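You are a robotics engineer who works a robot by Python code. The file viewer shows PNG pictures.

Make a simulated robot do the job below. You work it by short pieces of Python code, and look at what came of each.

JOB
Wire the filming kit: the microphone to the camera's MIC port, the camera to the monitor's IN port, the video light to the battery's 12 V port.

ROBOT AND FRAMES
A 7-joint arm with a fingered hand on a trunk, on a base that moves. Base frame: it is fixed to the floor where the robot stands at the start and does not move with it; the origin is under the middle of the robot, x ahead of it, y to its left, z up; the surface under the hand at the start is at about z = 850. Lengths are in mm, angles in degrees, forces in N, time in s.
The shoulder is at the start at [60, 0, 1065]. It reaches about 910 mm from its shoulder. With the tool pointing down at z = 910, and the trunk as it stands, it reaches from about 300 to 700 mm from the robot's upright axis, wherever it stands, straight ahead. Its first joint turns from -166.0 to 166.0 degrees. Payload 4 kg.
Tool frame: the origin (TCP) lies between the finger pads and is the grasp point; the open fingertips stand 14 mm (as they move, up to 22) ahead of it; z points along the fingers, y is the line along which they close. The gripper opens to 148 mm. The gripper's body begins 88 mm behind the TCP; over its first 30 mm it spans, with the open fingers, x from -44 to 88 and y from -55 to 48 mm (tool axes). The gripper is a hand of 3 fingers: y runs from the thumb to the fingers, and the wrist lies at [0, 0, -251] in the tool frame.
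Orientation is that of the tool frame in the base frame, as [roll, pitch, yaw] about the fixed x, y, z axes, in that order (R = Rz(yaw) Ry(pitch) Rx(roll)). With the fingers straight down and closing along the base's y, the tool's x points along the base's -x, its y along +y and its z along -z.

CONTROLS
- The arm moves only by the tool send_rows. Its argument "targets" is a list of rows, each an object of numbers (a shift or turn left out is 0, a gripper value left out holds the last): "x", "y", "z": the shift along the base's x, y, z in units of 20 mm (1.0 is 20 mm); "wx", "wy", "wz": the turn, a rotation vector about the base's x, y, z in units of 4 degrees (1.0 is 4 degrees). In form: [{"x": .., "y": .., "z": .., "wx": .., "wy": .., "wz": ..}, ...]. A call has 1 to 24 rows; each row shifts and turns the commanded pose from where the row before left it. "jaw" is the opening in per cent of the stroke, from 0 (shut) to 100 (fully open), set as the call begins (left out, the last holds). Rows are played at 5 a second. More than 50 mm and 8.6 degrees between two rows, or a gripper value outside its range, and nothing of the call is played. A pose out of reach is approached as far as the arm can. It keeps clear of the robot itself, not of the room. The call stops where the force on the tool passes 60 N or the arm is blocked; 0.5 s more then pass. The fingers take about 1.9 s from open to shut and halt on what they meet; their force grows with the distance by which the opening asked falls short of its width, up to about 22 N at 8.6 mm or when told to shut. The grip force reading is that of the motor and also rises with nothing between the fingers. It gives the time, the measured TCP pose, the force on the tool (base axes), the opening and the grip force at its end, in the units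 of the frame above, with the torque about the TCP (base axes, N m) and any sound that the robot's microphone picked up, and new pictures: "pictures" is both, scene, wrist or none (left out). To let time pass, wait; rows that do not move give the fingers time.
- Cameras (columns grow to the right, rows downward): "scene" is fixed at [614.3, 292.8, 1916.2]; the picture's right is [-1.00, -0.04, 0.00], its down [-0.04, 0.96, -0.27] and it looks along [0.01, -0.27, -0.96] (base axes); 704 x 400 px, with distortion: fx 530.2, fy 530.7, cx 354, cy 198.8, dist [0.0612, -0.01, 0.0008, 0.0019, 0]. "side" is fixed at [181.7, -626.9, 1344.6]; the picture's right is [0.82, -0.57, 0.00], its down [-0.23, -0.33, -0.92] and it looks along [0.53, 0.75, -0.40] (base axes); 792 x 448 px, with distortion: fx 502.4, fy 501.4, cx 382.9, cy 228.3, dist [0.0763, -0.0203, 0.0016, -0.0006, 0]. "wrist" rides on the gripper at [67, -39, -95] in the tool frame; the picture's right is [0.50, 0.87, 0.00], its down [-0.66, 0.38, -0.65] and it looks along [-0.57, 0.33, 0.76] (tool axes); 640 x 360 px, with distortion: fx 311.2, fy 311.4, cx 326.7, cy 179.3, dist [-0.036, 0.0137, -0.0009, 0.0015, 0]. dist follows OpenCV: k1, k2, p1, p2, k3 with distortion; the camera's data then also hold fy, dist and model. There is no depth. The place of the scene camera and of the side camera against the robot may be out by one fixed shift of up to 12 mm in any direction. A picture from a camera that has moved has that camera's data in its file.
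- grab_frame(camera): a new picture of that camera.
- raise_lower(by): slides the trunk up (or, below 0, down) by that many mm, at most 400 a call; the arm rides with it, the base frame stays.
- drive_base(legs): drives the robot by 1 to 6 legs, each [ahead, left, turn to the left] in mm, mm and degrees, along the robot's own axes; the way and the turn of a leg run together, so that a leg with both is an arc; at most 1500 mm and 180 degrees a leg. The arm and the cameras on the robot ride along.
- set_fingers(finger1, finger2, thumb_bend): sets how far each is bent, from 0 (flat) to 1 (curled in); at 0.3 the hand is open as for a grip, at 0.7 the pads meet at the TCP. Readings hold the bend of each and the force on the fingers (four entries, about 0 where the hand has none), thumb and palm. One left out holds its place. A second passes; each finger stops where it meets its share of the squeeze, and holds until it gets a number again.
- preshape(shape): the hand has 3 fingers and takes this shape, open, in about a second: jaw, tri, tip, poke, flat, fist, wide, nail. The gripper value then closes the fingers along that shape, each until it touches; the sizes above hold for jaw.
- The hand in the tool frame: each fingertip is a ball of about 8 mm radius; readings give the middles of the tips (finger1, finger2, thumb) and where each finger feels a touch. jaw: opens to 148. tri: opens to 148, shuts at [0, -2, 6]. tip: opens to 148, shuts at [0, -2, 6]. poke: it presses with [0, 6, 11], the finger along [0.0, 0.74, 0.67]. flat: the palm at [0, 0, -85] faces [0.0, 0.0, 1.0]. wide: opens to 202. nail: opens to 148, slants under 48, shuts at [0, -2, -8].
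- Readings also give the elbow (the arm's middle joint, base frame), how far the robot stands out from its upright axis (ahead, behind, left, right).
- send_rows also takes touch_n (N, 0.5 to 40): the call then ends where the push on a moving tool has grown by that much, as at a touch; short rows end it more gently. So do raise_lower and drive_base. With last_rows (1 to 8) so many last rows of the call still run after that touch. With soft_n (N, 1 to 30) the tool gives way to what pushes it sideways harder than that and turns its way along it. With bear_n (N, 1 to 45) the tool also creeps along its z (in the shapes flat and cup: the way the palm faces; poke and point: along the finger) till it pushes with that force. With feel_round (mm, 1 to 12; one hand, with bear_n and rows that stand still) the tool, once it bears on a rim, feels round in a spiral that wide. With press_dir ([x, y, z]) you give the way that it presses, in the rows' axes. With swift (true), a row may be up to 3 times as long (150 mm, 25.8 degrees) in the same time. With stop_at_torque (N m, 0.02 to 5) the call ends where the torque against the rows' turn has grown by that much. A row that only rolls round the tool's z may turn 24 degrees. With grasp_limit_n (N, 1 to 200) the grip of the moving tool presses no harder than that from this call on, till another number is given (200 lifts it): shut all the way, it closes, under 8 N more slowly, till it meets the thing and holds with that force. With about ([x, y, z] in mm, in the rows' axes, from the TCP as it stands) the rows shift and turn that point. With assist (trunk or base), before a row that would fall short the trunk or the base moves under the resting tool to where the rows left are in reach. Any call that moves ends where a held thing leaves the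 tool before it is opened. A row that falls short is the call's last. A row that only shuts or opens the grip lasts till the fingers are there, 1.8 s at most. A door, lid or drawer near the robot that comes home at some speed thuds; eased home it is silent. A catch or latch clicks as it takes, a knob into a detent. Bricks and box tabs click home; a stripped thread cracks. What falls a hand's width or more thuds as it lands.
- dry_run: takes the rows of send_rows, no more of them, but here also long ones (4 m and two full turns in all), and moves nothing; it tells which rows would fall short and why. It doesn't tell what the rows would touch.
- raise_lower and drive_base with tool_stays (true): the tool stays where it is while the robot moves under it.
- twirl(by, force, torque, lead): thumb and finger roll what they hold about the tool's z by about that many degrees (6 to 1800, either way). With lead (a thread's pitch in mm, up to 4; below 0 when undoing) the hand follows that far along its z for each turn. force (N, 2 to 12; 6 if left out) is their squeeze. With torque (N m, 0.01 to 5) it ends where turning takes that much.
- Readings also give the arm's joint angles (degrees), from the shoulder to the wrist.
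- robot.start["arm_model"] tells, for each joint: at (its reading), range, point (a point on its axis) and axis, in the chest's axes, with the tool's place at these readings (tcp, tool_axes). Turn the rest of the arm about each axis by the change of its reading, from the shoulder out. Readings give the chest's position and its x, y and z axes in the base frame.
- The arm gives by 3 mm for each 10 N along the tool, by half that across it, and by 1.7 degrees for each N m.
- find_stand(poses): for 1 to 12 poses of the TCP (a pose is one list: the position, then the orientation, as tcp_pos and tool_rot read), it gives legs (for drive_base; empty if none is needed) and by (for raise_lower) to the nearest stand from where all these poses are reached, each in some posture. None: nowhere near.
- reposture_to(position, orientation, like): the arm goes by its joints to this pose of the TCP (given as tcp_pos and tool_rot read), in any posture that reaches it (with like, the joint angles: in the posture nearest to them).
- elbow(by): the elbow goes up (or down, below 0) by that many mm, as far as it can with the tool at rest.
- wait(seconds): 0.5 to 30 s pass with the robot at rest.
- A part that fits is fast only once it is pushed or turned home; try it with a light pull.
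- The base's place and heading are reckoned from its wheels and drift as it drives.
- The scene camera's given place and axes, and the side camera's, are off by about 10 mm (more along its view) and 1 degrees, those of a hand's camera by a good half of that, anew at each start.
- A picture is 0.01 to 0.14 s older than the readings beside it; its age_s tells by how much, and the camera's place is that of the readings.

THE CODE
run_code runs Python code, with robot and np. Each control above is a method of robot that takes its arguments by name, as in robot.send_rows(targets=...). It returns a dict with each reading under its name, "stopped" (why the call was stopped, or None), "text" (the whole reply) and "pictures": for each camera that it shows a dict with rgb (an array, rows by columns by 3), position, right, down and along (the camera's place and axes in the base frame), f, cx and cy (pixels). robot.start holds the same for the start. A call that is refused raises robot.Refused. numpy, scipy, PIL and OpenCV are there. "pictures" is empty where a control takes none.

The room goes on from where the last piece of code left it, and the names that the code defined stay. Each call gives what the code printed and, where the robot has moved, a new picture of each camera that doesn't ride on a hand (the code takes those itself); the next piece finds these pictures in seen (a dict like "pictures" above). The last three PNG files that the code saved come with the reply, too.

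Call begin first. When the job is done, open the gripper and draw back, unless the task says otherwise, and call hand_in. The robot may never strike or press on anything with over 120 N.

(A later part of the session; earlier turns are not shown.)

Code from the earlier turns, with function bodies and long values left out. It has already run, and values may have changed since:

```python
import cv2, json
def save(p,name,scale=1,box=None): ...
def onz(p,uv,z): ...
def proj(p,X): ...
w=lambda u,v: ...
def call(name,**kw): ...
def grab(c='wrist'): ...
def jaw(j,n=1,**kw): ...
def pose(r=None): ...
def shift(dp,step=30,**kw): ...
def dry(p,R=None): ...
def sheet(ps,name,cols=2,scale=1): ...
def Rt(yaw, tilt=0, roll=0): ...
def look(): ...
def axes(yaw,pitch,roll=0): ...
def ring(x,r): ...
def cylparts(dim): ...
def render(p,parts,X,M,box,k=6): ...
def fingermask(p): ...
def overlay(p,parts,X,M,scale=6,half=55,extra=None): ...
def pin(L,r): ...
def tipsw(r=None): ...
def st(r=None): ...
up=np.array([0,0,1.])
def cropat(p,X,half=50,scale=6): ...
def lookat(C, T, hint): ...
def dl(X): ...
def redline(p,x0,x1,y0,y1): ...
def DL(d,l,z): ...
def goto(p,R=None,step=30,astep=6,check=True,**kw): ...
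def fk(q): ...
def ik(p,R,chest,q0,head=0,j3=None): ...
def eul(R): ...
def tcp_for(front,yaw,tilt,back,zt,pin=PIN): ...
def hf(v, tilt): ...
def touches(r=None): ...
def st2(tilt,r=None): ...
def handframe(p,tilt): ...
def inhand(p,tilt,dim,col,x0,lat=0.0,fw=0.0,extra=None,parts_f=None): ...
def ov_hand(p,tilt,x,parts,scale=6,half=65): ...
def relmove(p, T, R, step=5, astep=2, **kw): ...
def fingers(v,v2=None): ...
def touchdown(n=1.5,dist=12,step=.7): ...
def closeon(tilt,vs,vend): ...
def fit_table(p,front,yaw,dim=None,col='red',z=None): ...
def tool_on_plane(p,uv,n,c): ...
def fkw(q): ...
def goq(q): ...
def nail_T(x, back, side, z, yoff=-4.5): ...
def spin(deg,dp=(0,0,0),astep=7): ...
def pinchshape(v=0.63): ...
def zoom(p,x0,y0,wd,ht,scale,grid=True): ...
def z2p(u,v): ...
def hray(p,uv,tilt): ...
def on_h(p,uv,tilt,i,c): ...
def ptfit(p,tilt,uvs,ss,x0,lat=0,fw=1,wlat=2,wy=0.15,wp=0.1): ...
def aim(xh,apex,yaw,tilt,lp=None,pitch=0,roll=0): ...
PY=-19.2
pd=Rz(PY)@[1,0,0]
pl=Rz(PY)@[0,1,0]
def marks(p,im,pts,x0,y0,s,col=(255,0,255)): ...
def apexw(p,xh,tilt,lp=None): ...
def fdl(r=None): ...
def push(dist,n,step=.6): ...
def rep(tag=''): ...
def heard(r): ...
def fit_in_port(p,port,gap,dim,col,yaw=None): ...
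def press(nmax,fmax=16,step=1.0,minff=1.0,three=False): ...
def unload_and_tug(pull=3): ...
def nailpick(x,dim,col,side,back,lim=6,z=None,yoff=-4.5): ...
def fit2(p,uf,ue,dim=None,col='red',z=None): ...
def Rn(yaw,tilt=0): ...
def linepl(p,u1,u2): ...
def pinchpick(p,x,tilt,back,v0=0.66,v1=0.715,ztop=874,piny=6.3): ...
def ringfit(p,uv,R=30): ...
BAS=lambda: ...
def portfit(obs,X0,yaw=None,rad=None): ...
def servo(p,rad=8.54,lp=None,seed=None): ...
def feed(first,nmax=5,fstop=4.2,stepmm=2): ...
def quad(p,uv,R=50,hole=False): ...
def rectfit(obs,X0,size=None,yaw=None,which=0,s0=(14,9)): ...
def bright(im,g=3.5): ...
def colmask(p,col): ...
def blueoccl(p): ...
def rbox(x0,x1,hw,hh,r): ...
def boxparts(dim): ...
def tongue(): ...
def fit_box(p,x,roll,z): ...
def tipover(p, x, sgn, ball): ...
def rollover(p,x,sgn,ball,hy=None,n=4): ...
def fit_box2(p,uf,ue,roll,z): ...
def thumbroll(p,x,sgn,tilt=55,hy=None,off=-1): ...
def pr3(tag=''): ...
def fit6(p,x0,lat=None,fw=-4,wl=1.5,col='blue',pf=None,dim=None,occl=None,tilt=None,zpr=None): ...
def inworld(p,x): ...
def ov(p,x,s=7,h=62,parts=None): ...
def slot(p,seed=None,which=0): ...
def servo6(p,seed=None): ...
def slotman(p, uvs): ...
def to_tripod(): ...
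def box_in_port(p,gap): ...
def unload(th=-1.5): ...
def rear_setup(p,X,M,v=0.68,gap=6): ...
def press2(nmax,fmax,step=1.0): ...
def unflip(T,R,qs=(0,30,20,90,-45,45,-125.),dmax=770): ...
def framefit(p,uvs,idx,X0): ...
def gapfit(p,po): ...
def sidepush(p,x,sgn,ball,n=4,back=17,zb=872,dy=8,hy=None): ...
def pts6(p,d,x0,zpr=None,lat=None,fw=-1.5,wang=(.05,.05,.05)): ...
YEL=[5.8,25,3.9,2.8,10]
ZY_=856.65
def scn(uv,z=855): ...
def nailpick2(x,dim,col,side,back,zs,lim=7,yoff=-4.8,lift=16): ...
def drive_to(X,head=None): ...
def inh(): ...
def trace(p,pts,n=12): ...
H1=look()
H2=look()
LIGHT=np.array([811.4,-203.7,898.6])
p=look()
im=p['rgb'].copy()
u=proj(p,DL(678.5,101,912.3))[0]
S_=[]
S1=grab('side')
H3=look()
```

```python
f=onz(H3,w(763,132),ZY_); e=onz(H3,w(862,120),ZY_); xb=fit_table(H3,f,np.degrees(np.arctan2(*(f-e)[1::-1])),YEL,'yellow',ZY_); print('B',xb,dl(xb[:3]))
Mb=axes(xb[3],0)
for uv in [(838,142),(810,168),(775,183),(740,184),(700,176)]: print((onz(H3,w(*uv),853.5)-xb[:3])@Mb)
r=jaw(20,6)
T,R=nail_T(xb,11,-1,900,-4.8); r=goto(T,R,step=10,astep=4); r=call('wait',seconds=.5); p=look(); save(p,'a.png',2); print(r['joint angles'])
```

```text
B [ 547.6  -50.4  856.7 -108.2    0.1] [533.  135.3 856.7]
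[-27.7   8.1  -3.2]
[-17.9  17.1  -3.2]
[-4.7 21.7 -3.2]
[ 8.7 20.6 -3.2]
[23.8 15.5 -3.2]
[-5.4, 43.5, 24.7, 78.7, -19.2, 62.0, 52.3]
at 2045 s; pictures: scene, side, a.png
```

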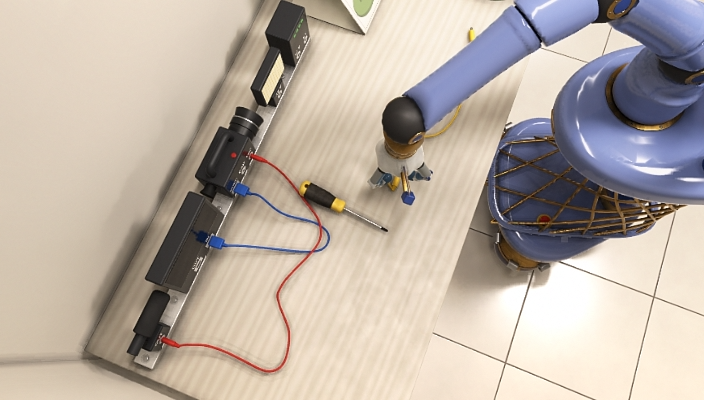

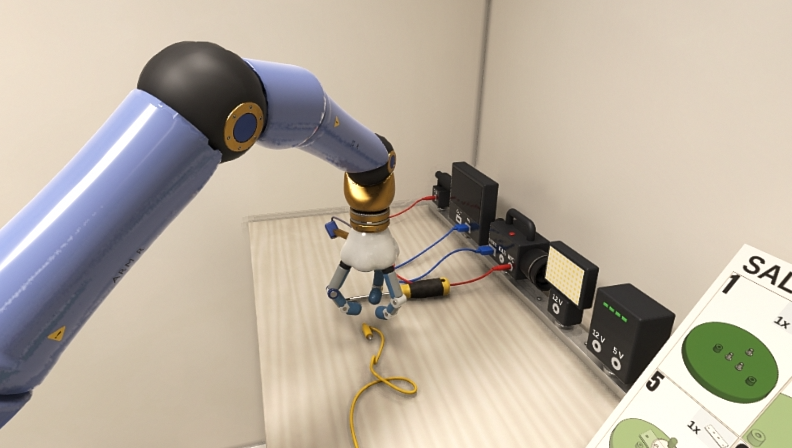

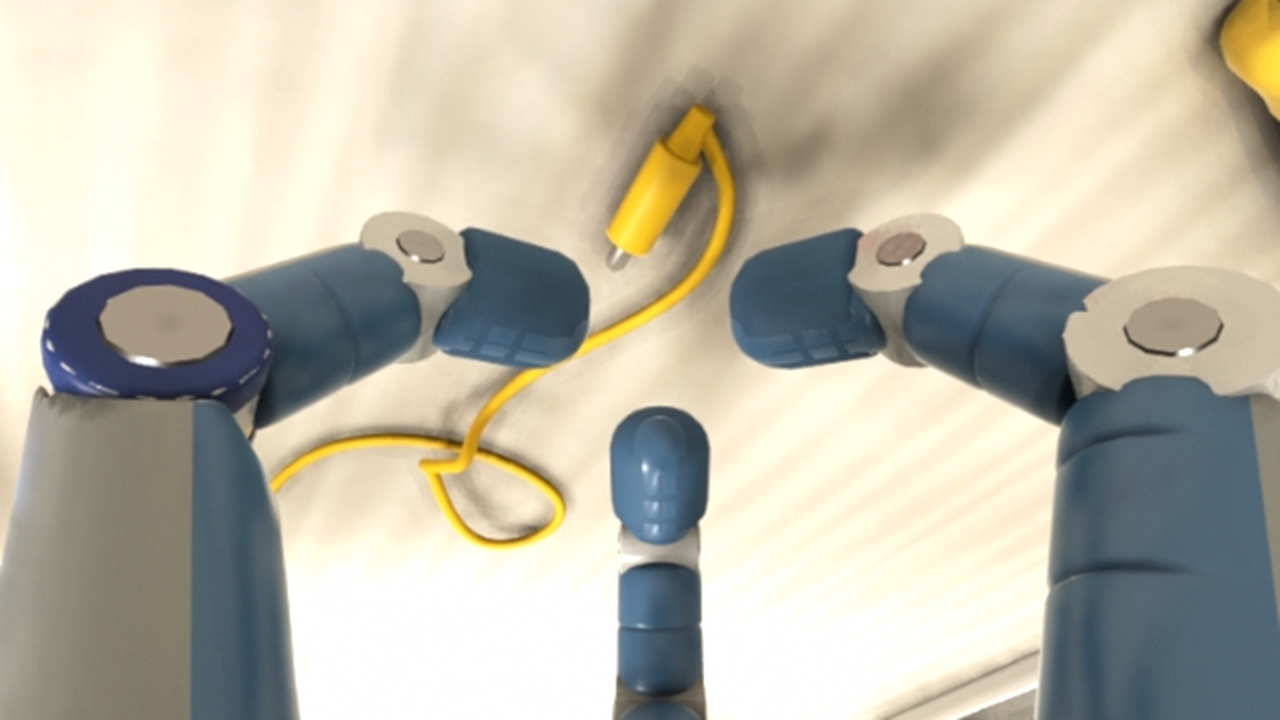

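```python
r=jaw(17,3)
nailpick2(xb,YEL,'yellow',-1,11,850.85)
```

```text
plug [ 548.6  -48.3  856.6 -107.1   -0.5]
t 2051.7 tcp [557.5, -37.1, 850.3] F [0.1, -0.4, 2.3] T [0.02, -0.02, 0.0] ff [0.0, 0.0, 0.0, 0.0, 0.0, 0.0] tips [[18.3, 10.4, -9.8], [-18.1, 9.7, -7.7]] bend [0.69, 0.69, 0.57] stopped in row 13: the force on the tool changed by as much as was asked; the commanded pose now lies on the row's line, as far along as the tool got
t 2054.1 tcp [558.5, -37.5, 850.2] F [0.25, 0.5, 1.99] T [0.02, -0.02, 0.0] ff [5.0, 3.5, 0.1, 0.0, 7.5, 0.0] tips [[11.4, 7.9, -9.8], [-9.9, 7.3, -9.4]] bend [0.72, 0.73, 0.6] 
   > touch: [[9.1, 2.4, -6.7], [-9.7, 3.0, -11.4], [-0.6, -8.6, -8.4]]
t 2055.9 tcp [556.9, -38.6, 866.2] F [-0.17, 0.17, -0.46] T [-0.01, 0.03, 0.01] ff [4.1, 2.6, 0.1, 0.0, 5.6, 0.0] tips [[10.0, 7.9, -8.5], [-9.9, 7.3, -9.4]] bend [0.72, 0.73, 0.6] 
   > touch: [[9.7, 1.9, -6.9], [-8.5, 3.4, -11.1], [-1.4, -8.6, -8.3]]
[[10.0, 7.9, -8.5], [-9.9, 7.3, -9.4], [0.6, -14.6, -8.0]] 13.5 4.7
crop origin 218 62 scale 3
at 2056 s; pictures: scene, side, a.png
```

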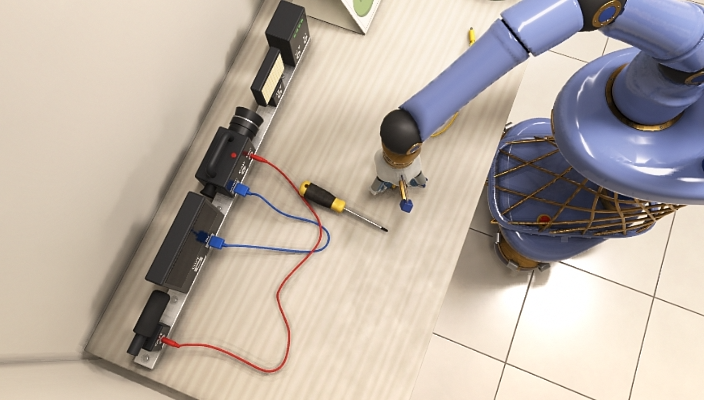

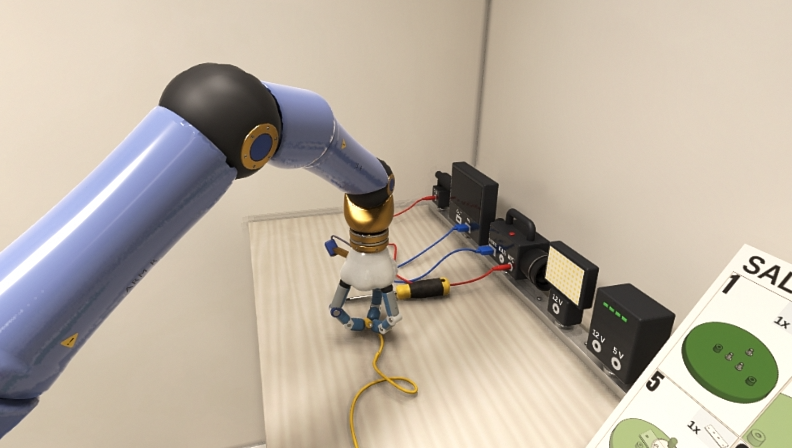

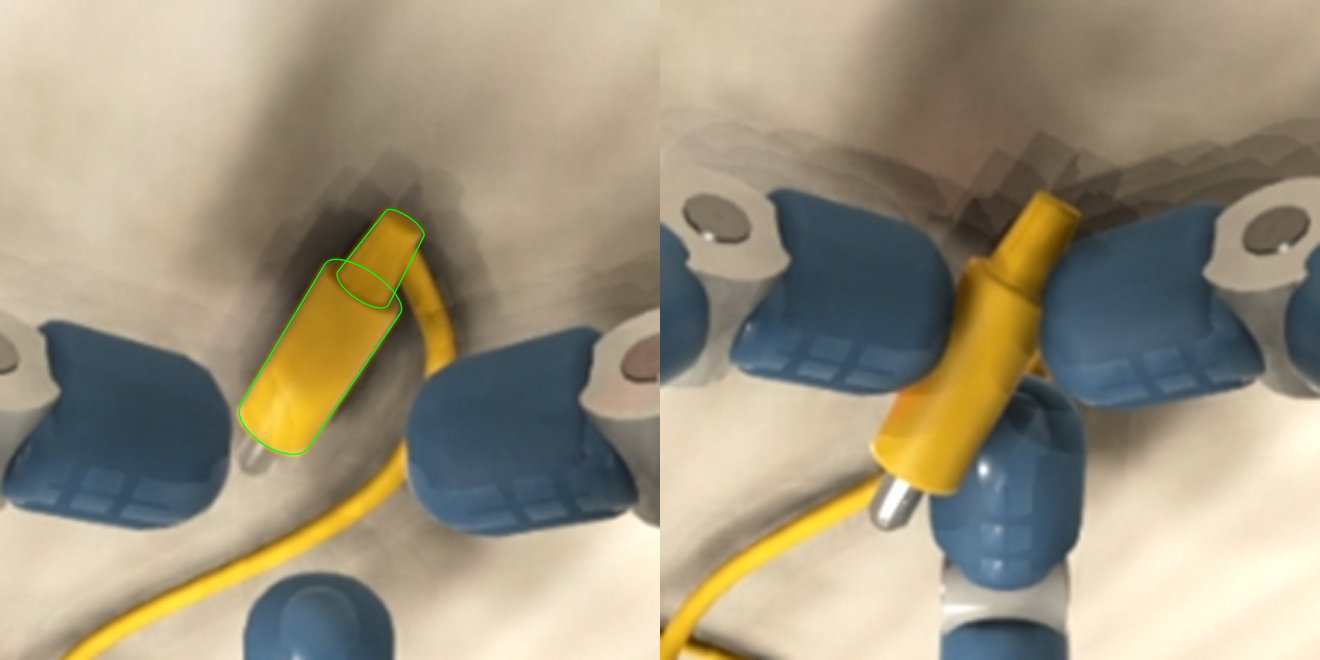

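```python
S_=[]
for d_,l_,z_,yw in [(545,140,905,170),(600,125,915,205),(670,100,905,240),(728,84,880,251)]:
    r=goto(DL(d_,l_,z_),Rt(yw,0),step=6,astep=3); r=call('wait',seconds=.5); inh(); S_.append(zoom(grab('side'),280,220,300,228,1.5,False))
sheet(S_,'a.png',4); save(look(),'b.png',1.5); print(r['joint angles'])
```

```text
ff [2.4 2.4 4.3] touch [[9.3, 2.4, -5.1], [-8.8, 1.7, -11.2], [-0.3, -9.1, -7.9]] w 13.1 tcp [544.8 139.8 903.5]
ff [2.9 2.7 5.3] touch [[9.9, 2.7, -5.4], [-9.6, 1.9, -10.6], [0.3, -9.0, -8.0]] w 13.6 tcp [601.  125.7 915.5]
ff [3.1 2.7 5.7] touch [[9.7, 2.5, -6.2], [-9.7, 2.1, -11.4], [0.1, -9.0, -8.2]] w 13.1 tcp [667.  100.1 904.4]
DRY: would fall short: row 2 (row 2: the arm is stretched; short by 21.0 mm and 3.0 degrees; no clear posture reaches the last pose from here; it does with the base 100.0 mm ahead and 0.0 to the left; it does with the tool turned by [7.0, -13.0, 0.0] degrees about the base axes; with assist the robot looks for a place from which the rows are in reach)
fingertips at the last pose, as now bent (base frame): [[708.0, -153.0, 890.0], [727.0, -161.0, 890.0], [711.0, -179.0, 889.0]]
Traceback (most recent call last):
  File "code274", line 3, in <module>
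    r=goto(DL(d_,l_,z_),Rt(yw,0),step=6,astep=3); r=call('wait',seconds=.5); inh(); S_.append(zoom(grab('side'),280,220,300,228,1.5,False))
  File "code37", line 5, in goto
    if not t.startswith('every'): print('DRY:',t); raise RuntimeError('not in reach')
                                                   ^^^^^^^^^^^^^^^^^^^^^^^^^^^^^^^^^^
RuntimeError: not in reach
at 2065 s; pictures: scene, side
```

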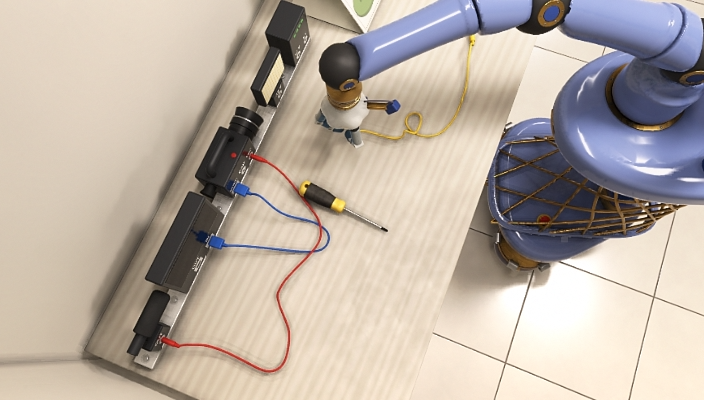

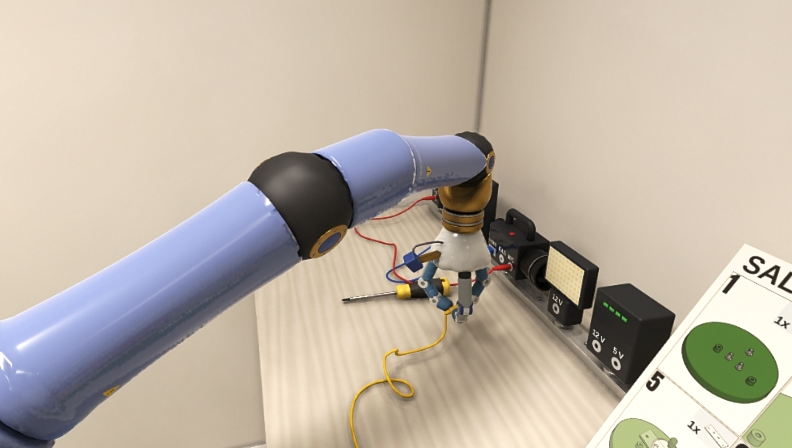

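```python
r=goto(DL(690,78,875),Rt(251,0),step=5,astep=3); r=goto(DL(692,78,860),step=3); r=touchdown(1.5,14,.7); st()
r=jaw(20,6); r=shift([0,0,25],step=4); r=goto(DL(660,78,940),step=10); r=call('wait',seconds=.5); p=look(); save(p,'a.png',2); print(r['joint angles'])
```

```text
t 2072.2 tcp [678.0, -156.4, 852.2] F [0.5, -0.6, 0.5] T [0.05, 0.02, 0.03] ff [4.8, 2.3, 0.0, 0.0, 5.5, 0.1] tips [[10.0, 7.9, -8.5], [-10.3, 6.7, -9.3]] bend [0.72, 0.73, 0.6] stopped in row 14: the force on the tool changed by as much as was asked; the commanded pose now lies on the row's line, as far along as the tool got
   > touch: [[9.7, 1.4, -5.3], [-10.1, 2.3, -9.9], [-0.4, -9.3, -8.2]]
[8.8, 56.5, 41.2, 52.5, -33.7, 80.4, -47.1]
at 2079 s; pictures: scene, side, a.png
```

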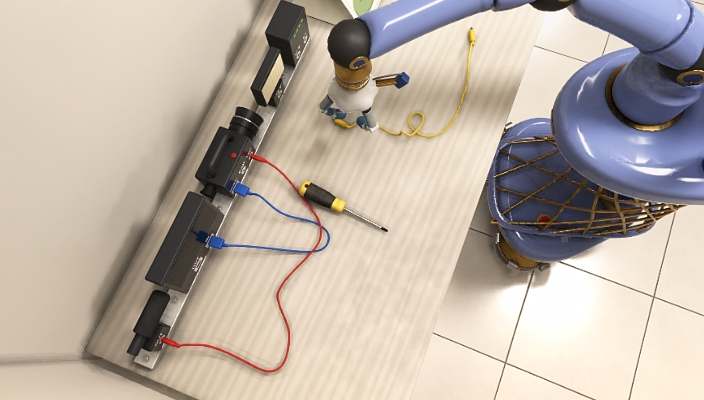

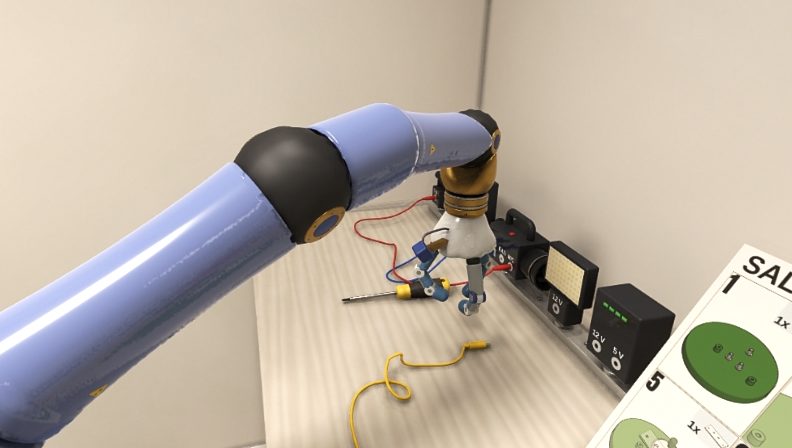

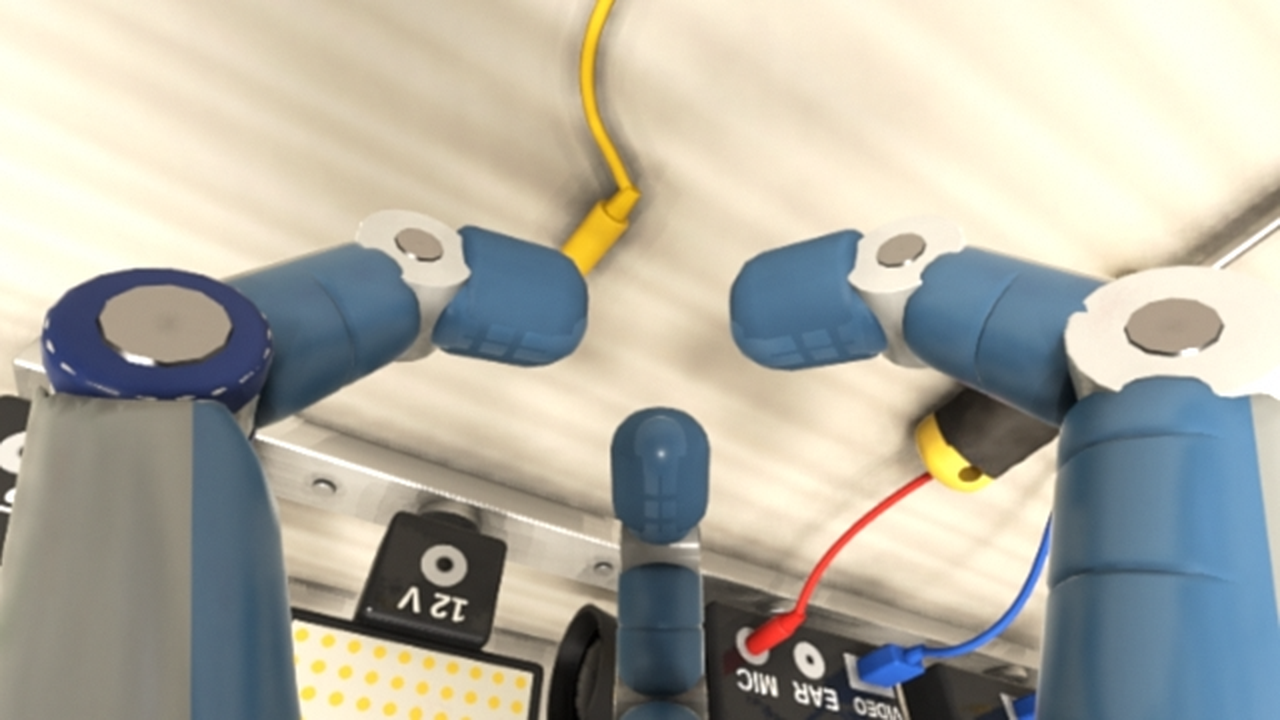

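```python
e=onz(p,w(632,193),ZY_); f_=onz(p,w(570,265),ZY_); yb=np.degrees(np.arctan2(*(f_-e)[1::-1])); fb=e+35*axes(yb,0)[:,0]; print(fb,yb,dl(fb))
r=goto(DL(620,20,1000),Rt(290,15),step=20,astep=5)
r=drive_to(DL(70,-175,0))
r=goto(DL(630,75,975),Rt(yb,30),step=20,astep=5); print(r['joint angles'])
TILT=30
r=pinchshape(0.63); r=call('send_rows',targets=[{}],grasp_limit_n=10); pr3()
T,R=tcp_for(fb,yb,30,19,900,np.array([0,6.8,5.7])); r=goto(T,R,step=12,astep=4); r=call('wait',seconds=.5); p=look(); print(r['joint angles'])
save(p,'a.png',2)
```

```text
[ 691.2 -170.6  856.6] -28.393711319279156 [708.5  69.9 856.6]
base None [9.6, -192.0, 0.8] [  73.1 -177.8] tcp [ 622.3   78.3 1001.1]
[24.0, 31.5, 49.5, 101.2, -62.2, 51.7, -95.2]
 z 975.6 F [-0.2 -0.2 -0. ] ff [0.  0.  0.1] tips [ -5.9 -18.  -10.1] [ -5.3  17.7 -10.2] [-43.4   0.5  18.8] touch 
[20.2, 45.3, 42.7, 92.1, -71.5, 48.6, -94.4]
at 2093 s; pictures: scene, side, a.png
```

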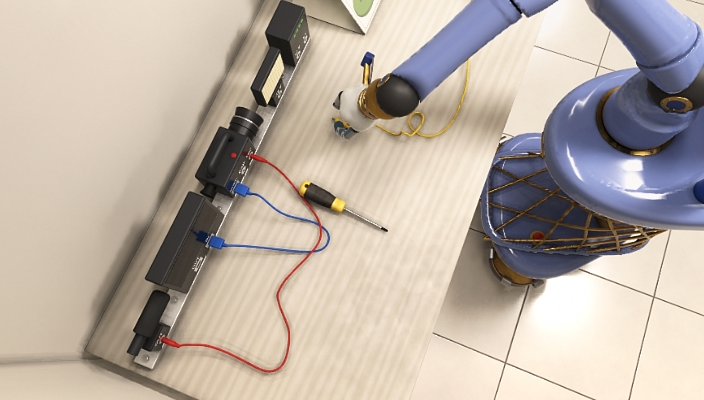

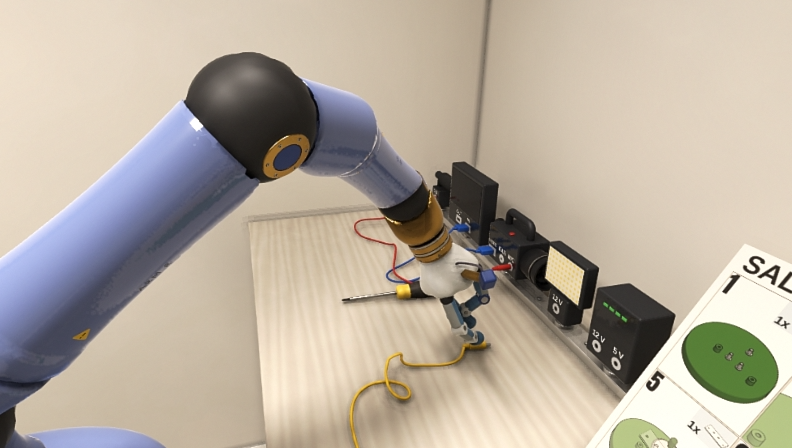

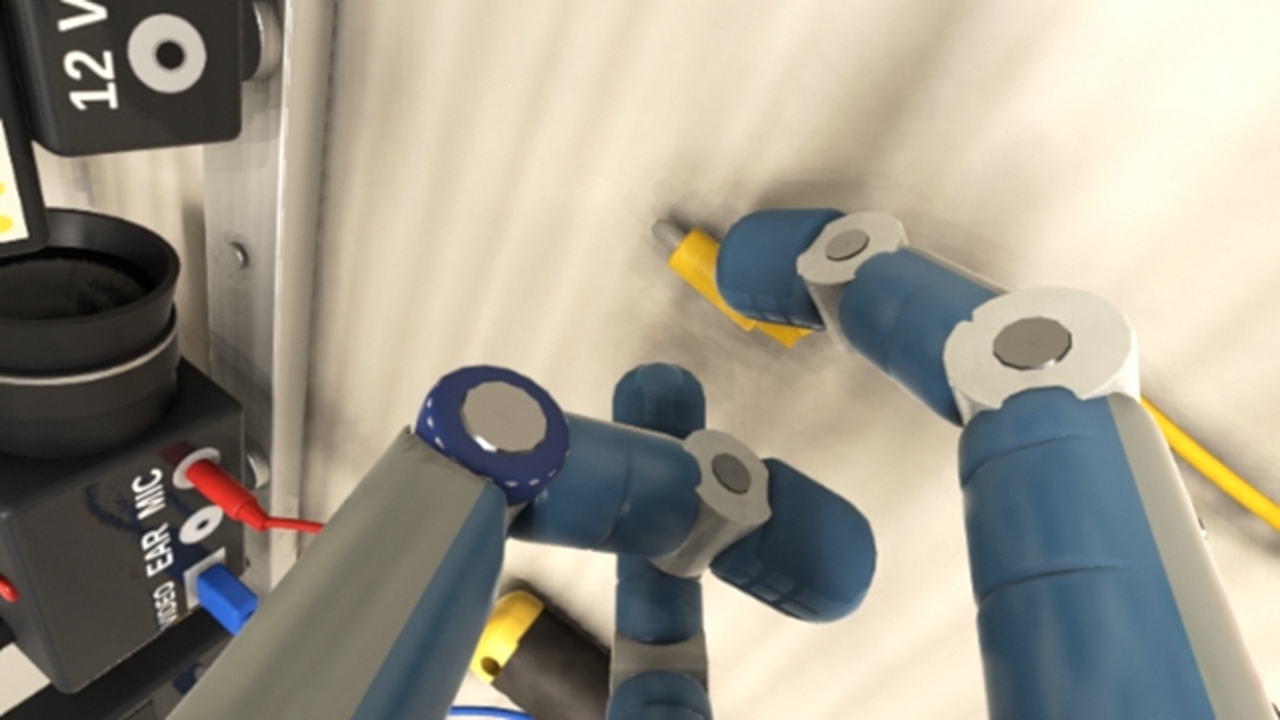

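```python
pA=p
r=shift(-12*pd-6*pl-12*up,step=5); r=call('wait',seconds=.5); p=look()
x=fit_table(p,fb,yb,YEL,'yellow',ZY_); print(x,dl(x[:3]))
PORT=LIGHT
cA=ringfit(pA,w(167,54)); print(proj(p,LIGHT),proj(pA,LIGHT))
sheet([overlay(p,cylparts(YEL)+pin(9.5,2.75),x[:3],axes(*x[3:5]),7,50),cropat(p,LIGHT,50,7)],'a.png')
```

```text
[ 690.2 -171.5  856.7  -26.    -0.3] [707.8  68.7 856.7]
[[38.8 26.5]] [[87.8 28.6]]
crop origin -12 -24 scale 7
at 2095 s; pictures: scene, side, a.png
```

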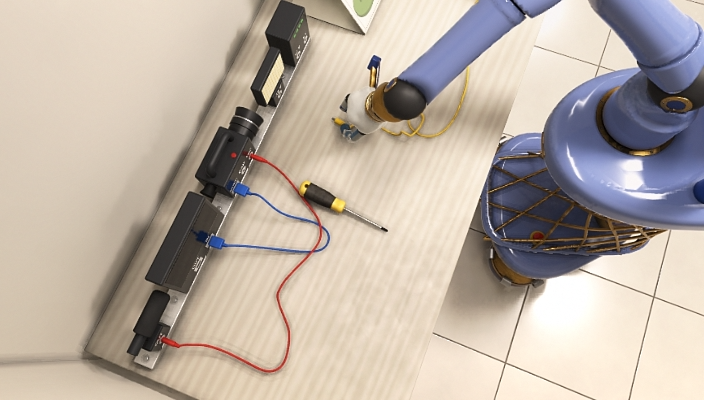

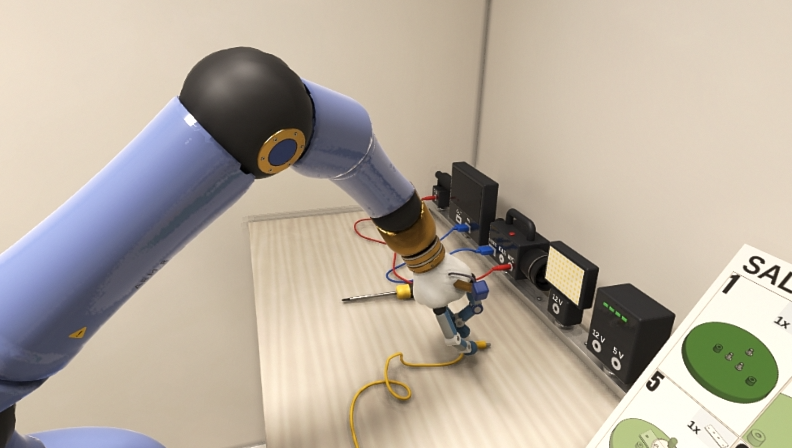

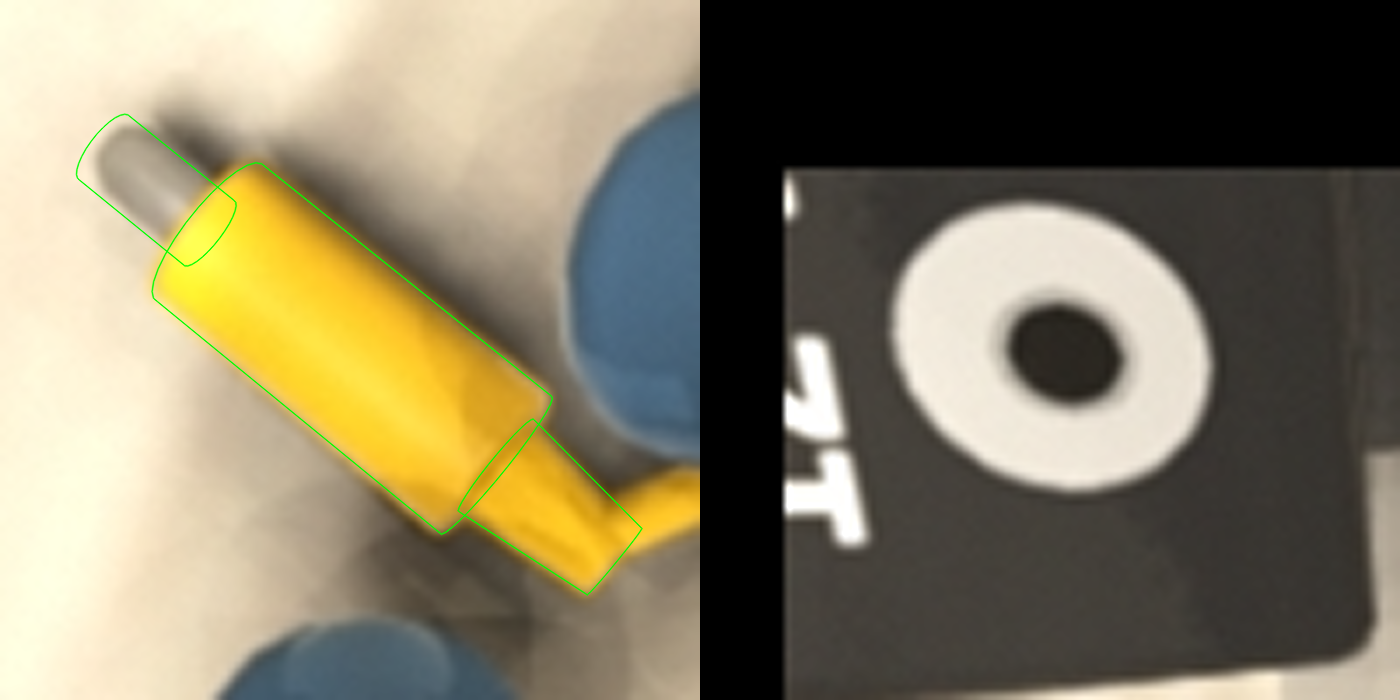

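```python
pB=p
obs=[(pA,cA),(pB,ringfit(pB,proj(pB,LIGHT)[0],R=34))]
print(portfit(obs,LIGHT,PY,None), portfit(obs,LIGHT,PY,9.5))
pa,pb=pinchpick(p,x,30,19,v0=.65,ztop=874,piny=6.8)
ZX,ZY,ZS=270,80,5
sheet([zoom(pa,ZX,ZY,140,140,ZS),zoom(pb,ZX,ZY,140,140,ZS)],'a.png')
```

```text
(array([ 828.2, -203. ,  891.1,  -19. ,    9.7]), np.float64(0.22362046193574533)) (array([ 825.8, -203.2,  892.2,  -18.8,    9.5]), np.float64(0.24512670923845048))
z 869.9 F [0.2, 0.2, -0.3] ff [0.5, 0.1] tips [ -4.2 -15.2  -9.3] [-5.4 15.1 -9.6] touch [ -3.5 -11.3 -19.5] - - stopped in row 17: the force on the tool 
z 870.0 F [-0.19, 0.07, 0.51] ff [0.8, 0.3] tips [ -5.  -15.2 -10. ] [-5.4 15.1 -9.6] touch [ -2.7 -11.3 -18.2] - -  
z 869.9 F [-0.1, 0.19, 0.42] ff [1.8, 1.7] tips [ -1.7 -14.   -9.3] [-0.4  9.4 -9. ] touch [ -0.8  -7.5 -11.3] [ -1.3   4.1 -11.9] -  
z 871.3 F [0.0, -0.9, -0.5] ff [1.5, 1.5] tips [ -2.6 -13.7  -9.5] [-0.4  9.4 -9. ] touch [ -1.4  -7.6 -11.7] [ -1.6   3.8 -11.3] -  
z 881.7 F [0.16, 0.14, 0.08] ff [1.5, 1.5] tips [ -2.6 -13.7  -9.5] [-0.4  9.4 -9. ] touch [ -2.4  -6.8 -10.9] [ -1.3   4.9 -11. ] -
at 2106 s; pictures: scene, side, a.png
```

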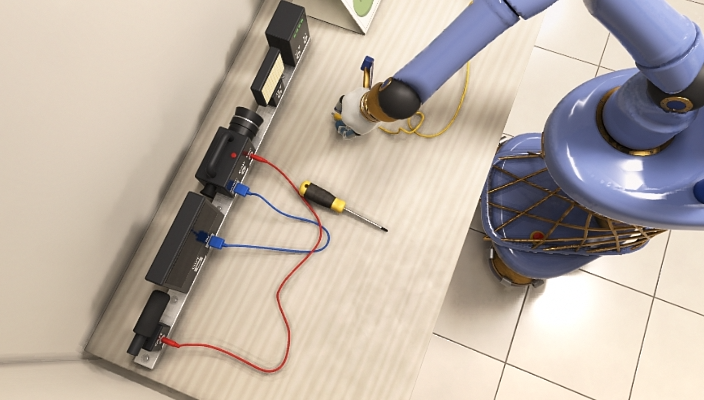

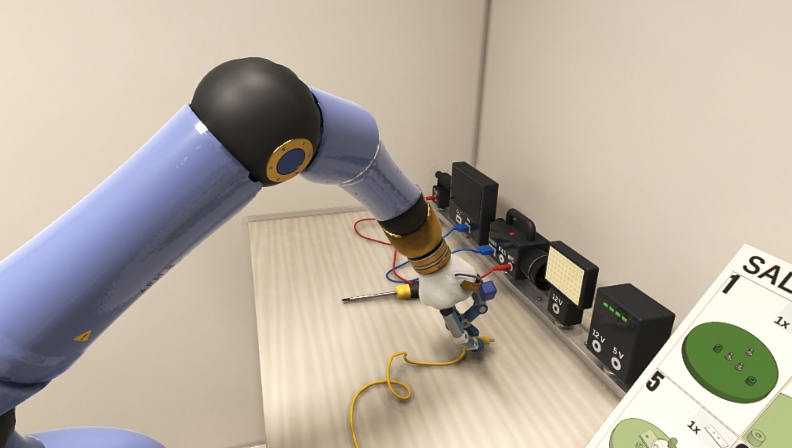

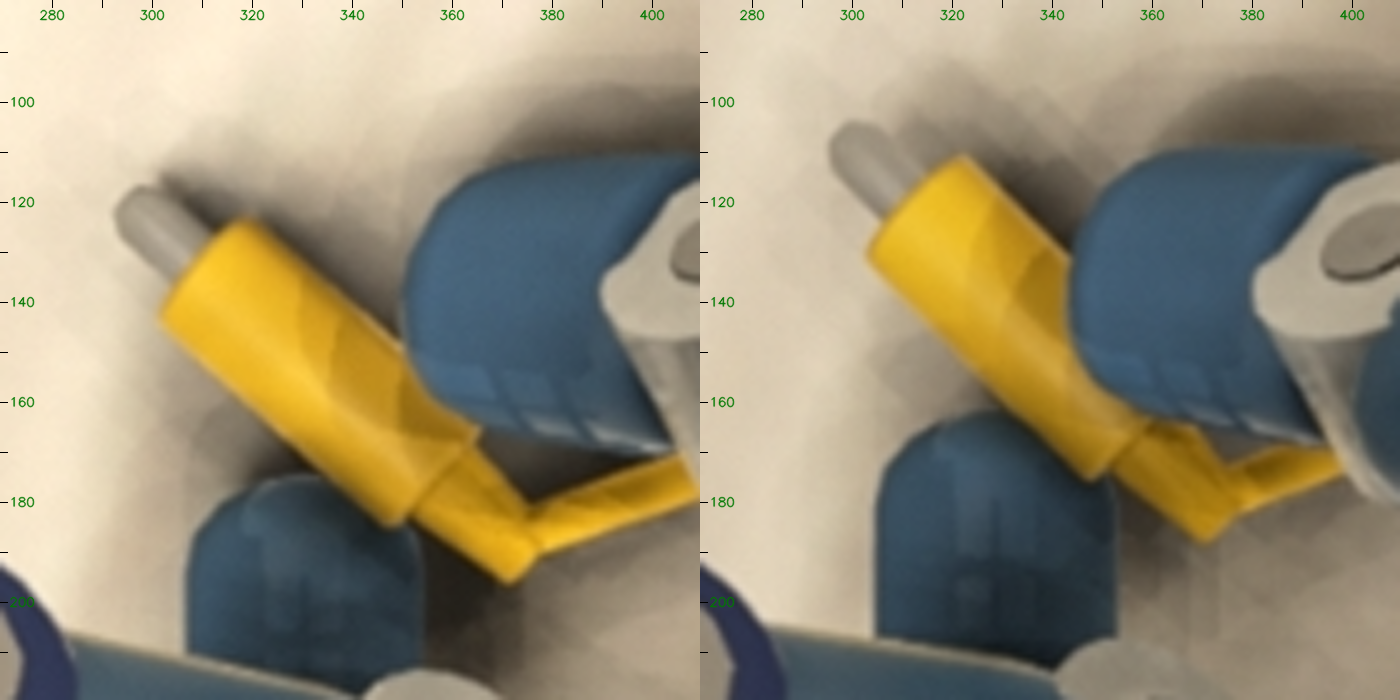

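```python
print(portfit([(H1,ringfit(H1,w(737,531),R=14)),(H2,ringfit(H2,w(764,600),R=14))],LIGHT,PY,None))
r=call('send_rows',targets=[{}],grasp_limit_n=14); r=fingers(0.72); r=call('wait',seconds=.5); st2(30); pb=look()
save(zoom(pb,ZX,ZY,140,140,6),'a.png')
```

```text
(array([ 810.8, -203.7,  898.2,  -18.6,    9. ]), np.float64(0.7897005331247327))
z 881.7 F [0.23, -0.39, -0.02] ff [3.3, 3.3] tips [ -1.8 -12.6 -10.4] [ 0.2  9.3 -6.2] touch [  0.7  -6.7 -11.4] [ -0.2   4.9 -10.5] -
at 2108 s; pictures: scene, side, a.png
```

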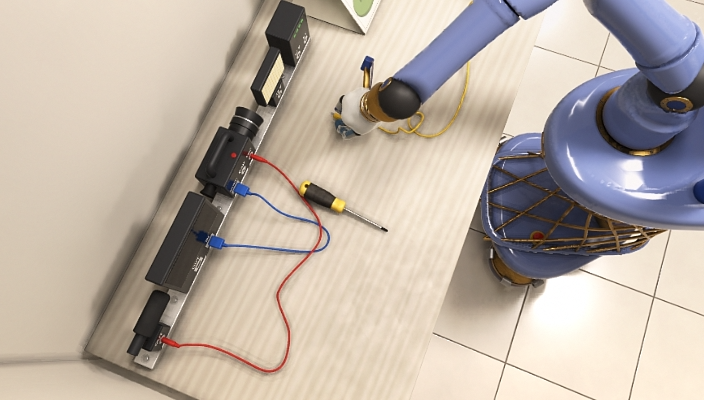

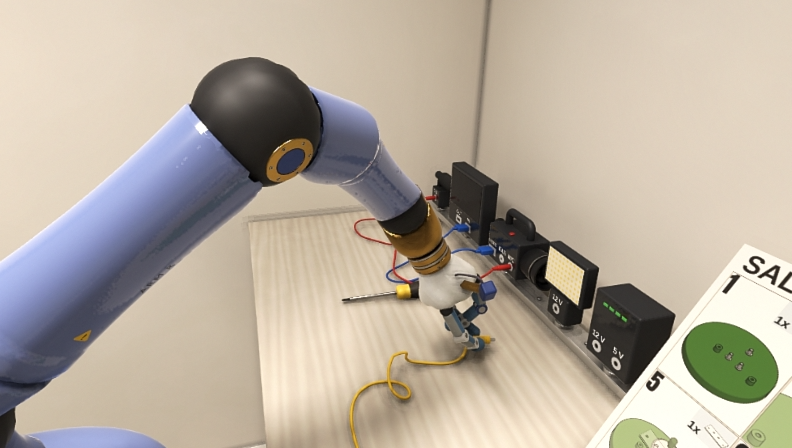

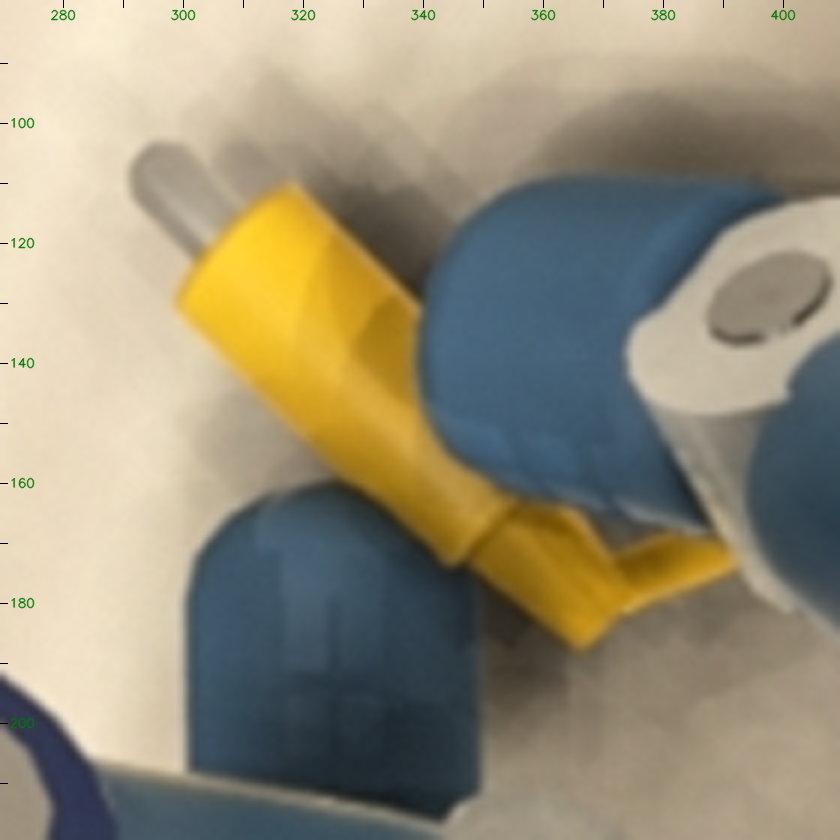

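```python
LPY=9.2
def yfit(p,x0,lat=-1,zpr=-12.5,wl=1.5):
    x=fit6(p,np.r_[x0[:5],0],lat=lat,fw=0,wl=wl,col='yellow',pf=cylparts,dim=YEL,occl=fingermask,zpr=zpr); x[5]=0; return x
def yov(p,x,s=6,h=60):
    X,M,_=inworld(p,x); return overlay(p,cylparts(YEL)+pin(LPY,2.75),X,M,s,h)
xh=yfit(pb,np.array([19,-1,-13,-3,0.])); print(xh); im0=yov(pb,xh)
LIGHT=np.array([814.5,-204,897.5]); PORT=LIGHT
T,R=aim(xh,PORT-30*pd,PY,TILT,lp=LPY); print(dl(T),dry(T,R)[:60])
assert abs(xh[3])<15 and abs(xh[4])<15
r=goto(pose()[0]+[0,0,15]+10*pd,step=3)
r=goto(T,R,step=4,astep=1.5); p=rep(); st2(30); print(r['joint angles'],dl(p['position']))
xh=yfit(p,xh); print(xh)
sheet([im0,yov(p,xh)],'a.png'); save(p,'b.png',2)
```

```text
[ 20.6  -3.9 -12.6  -3.8  -0.6   0. ]
[775.7  81.8 909.8] every row is in reach
fingertips at the last pose, as now be
 tcp [-59.4   1.4  13.4] F [-0.2 -0.   0.1] ff [3.3, 3.2] tips [ -1.8 -12.6 -10.4] [ 0.2  9.3 -6.2]
z 910.9 F [-0.17, 0.04, 0.07] ff [3.3, 3.2] tips [ -1.8 -12.6 -10.4] [ 0.2  9.3 -6.2] touch [ -0.3  -6.4 -11.5] [  0.5   4.  -10.5] -  
[22.0, 55.0, 46.1, 73.2, -67.1, 47.5, -122.5] [ 767.9   14.  1005.8]
[ 20.8  -3.4 -13.2  -3.1   0.    0. ]
at 2114 s; pictures: scene, side, a.png, b.png
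```

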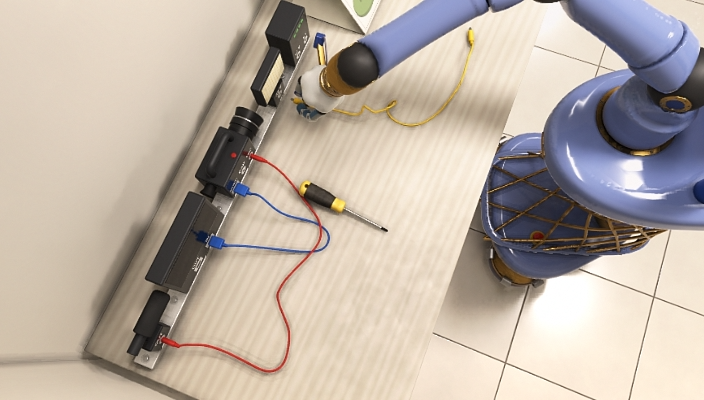

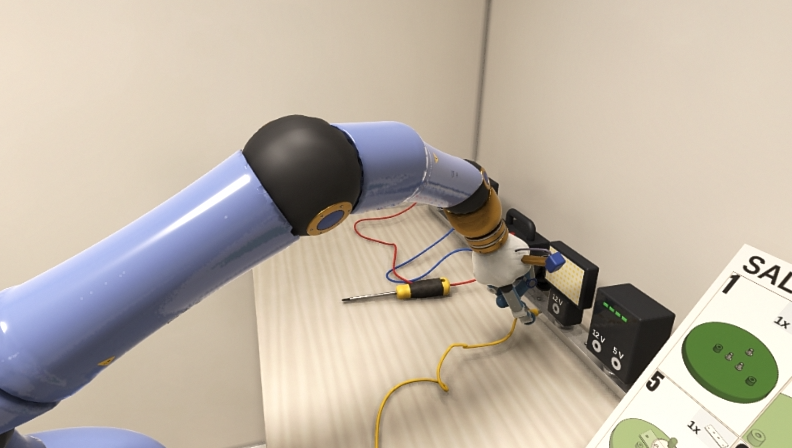

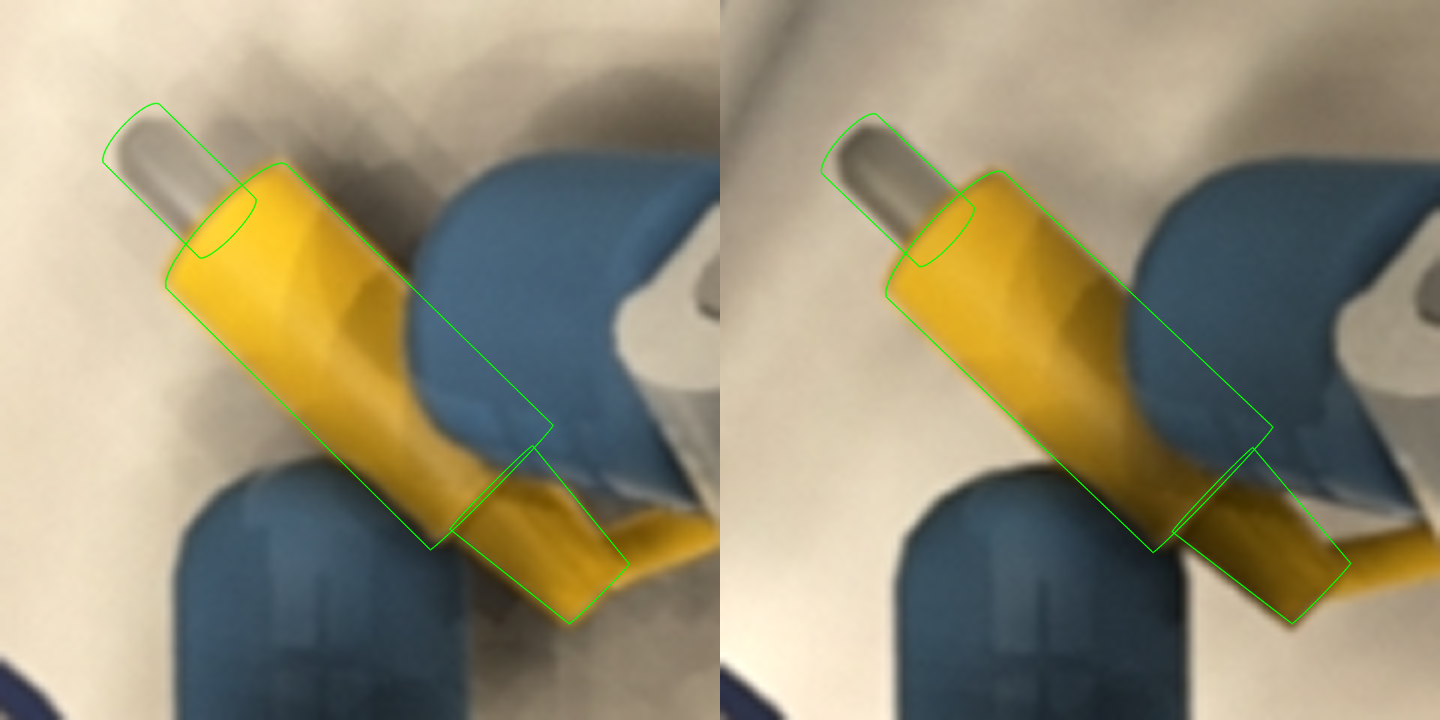

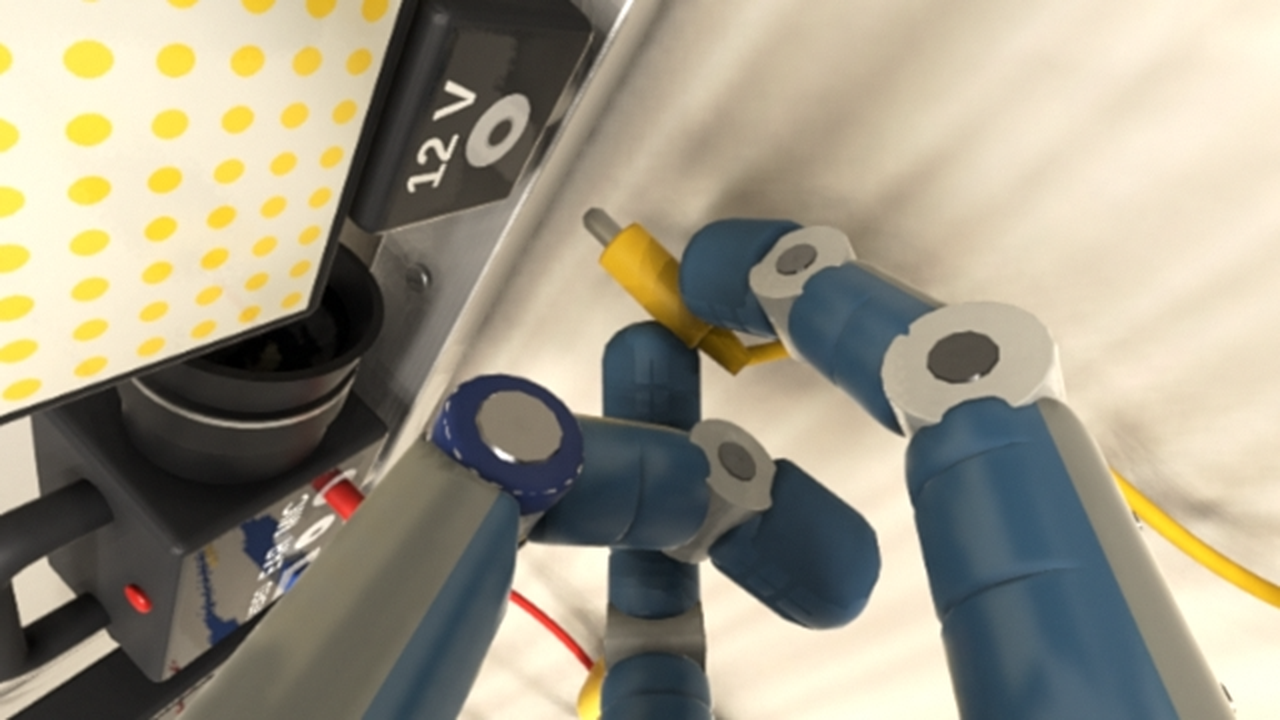

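```python
cC=ringfit(p,w(497,130))
po,e=portfit(obs+[(p,cC)],LIGHT,PY,None); print(po,e,dl(po[:3])); RADY=po[4]
print(portfit([(p,cC)],LIGHT,PY,RADY))
x1=yfit(p,xh,lat=-1.3,zpr=None,wl=6); print(x1)
ZX,ZY,ZS=280,90,8
save(zoom(p,ZX,ZY,110,105,ZS),'a.png')
```

```text
[ 809.4 -204.2  900.4  -18.5    8.7] 0.6372825855224801 [831.1  77.7 900.4]
(array([ 810.3, -203.5,  899.4,  -18.6,    8.7]), np.float64(0.2664608787970414))
[ 21.1  -2.5 -14.7  -3.   -0.3   0. ]
at 2114 s; pictures: a.png
```

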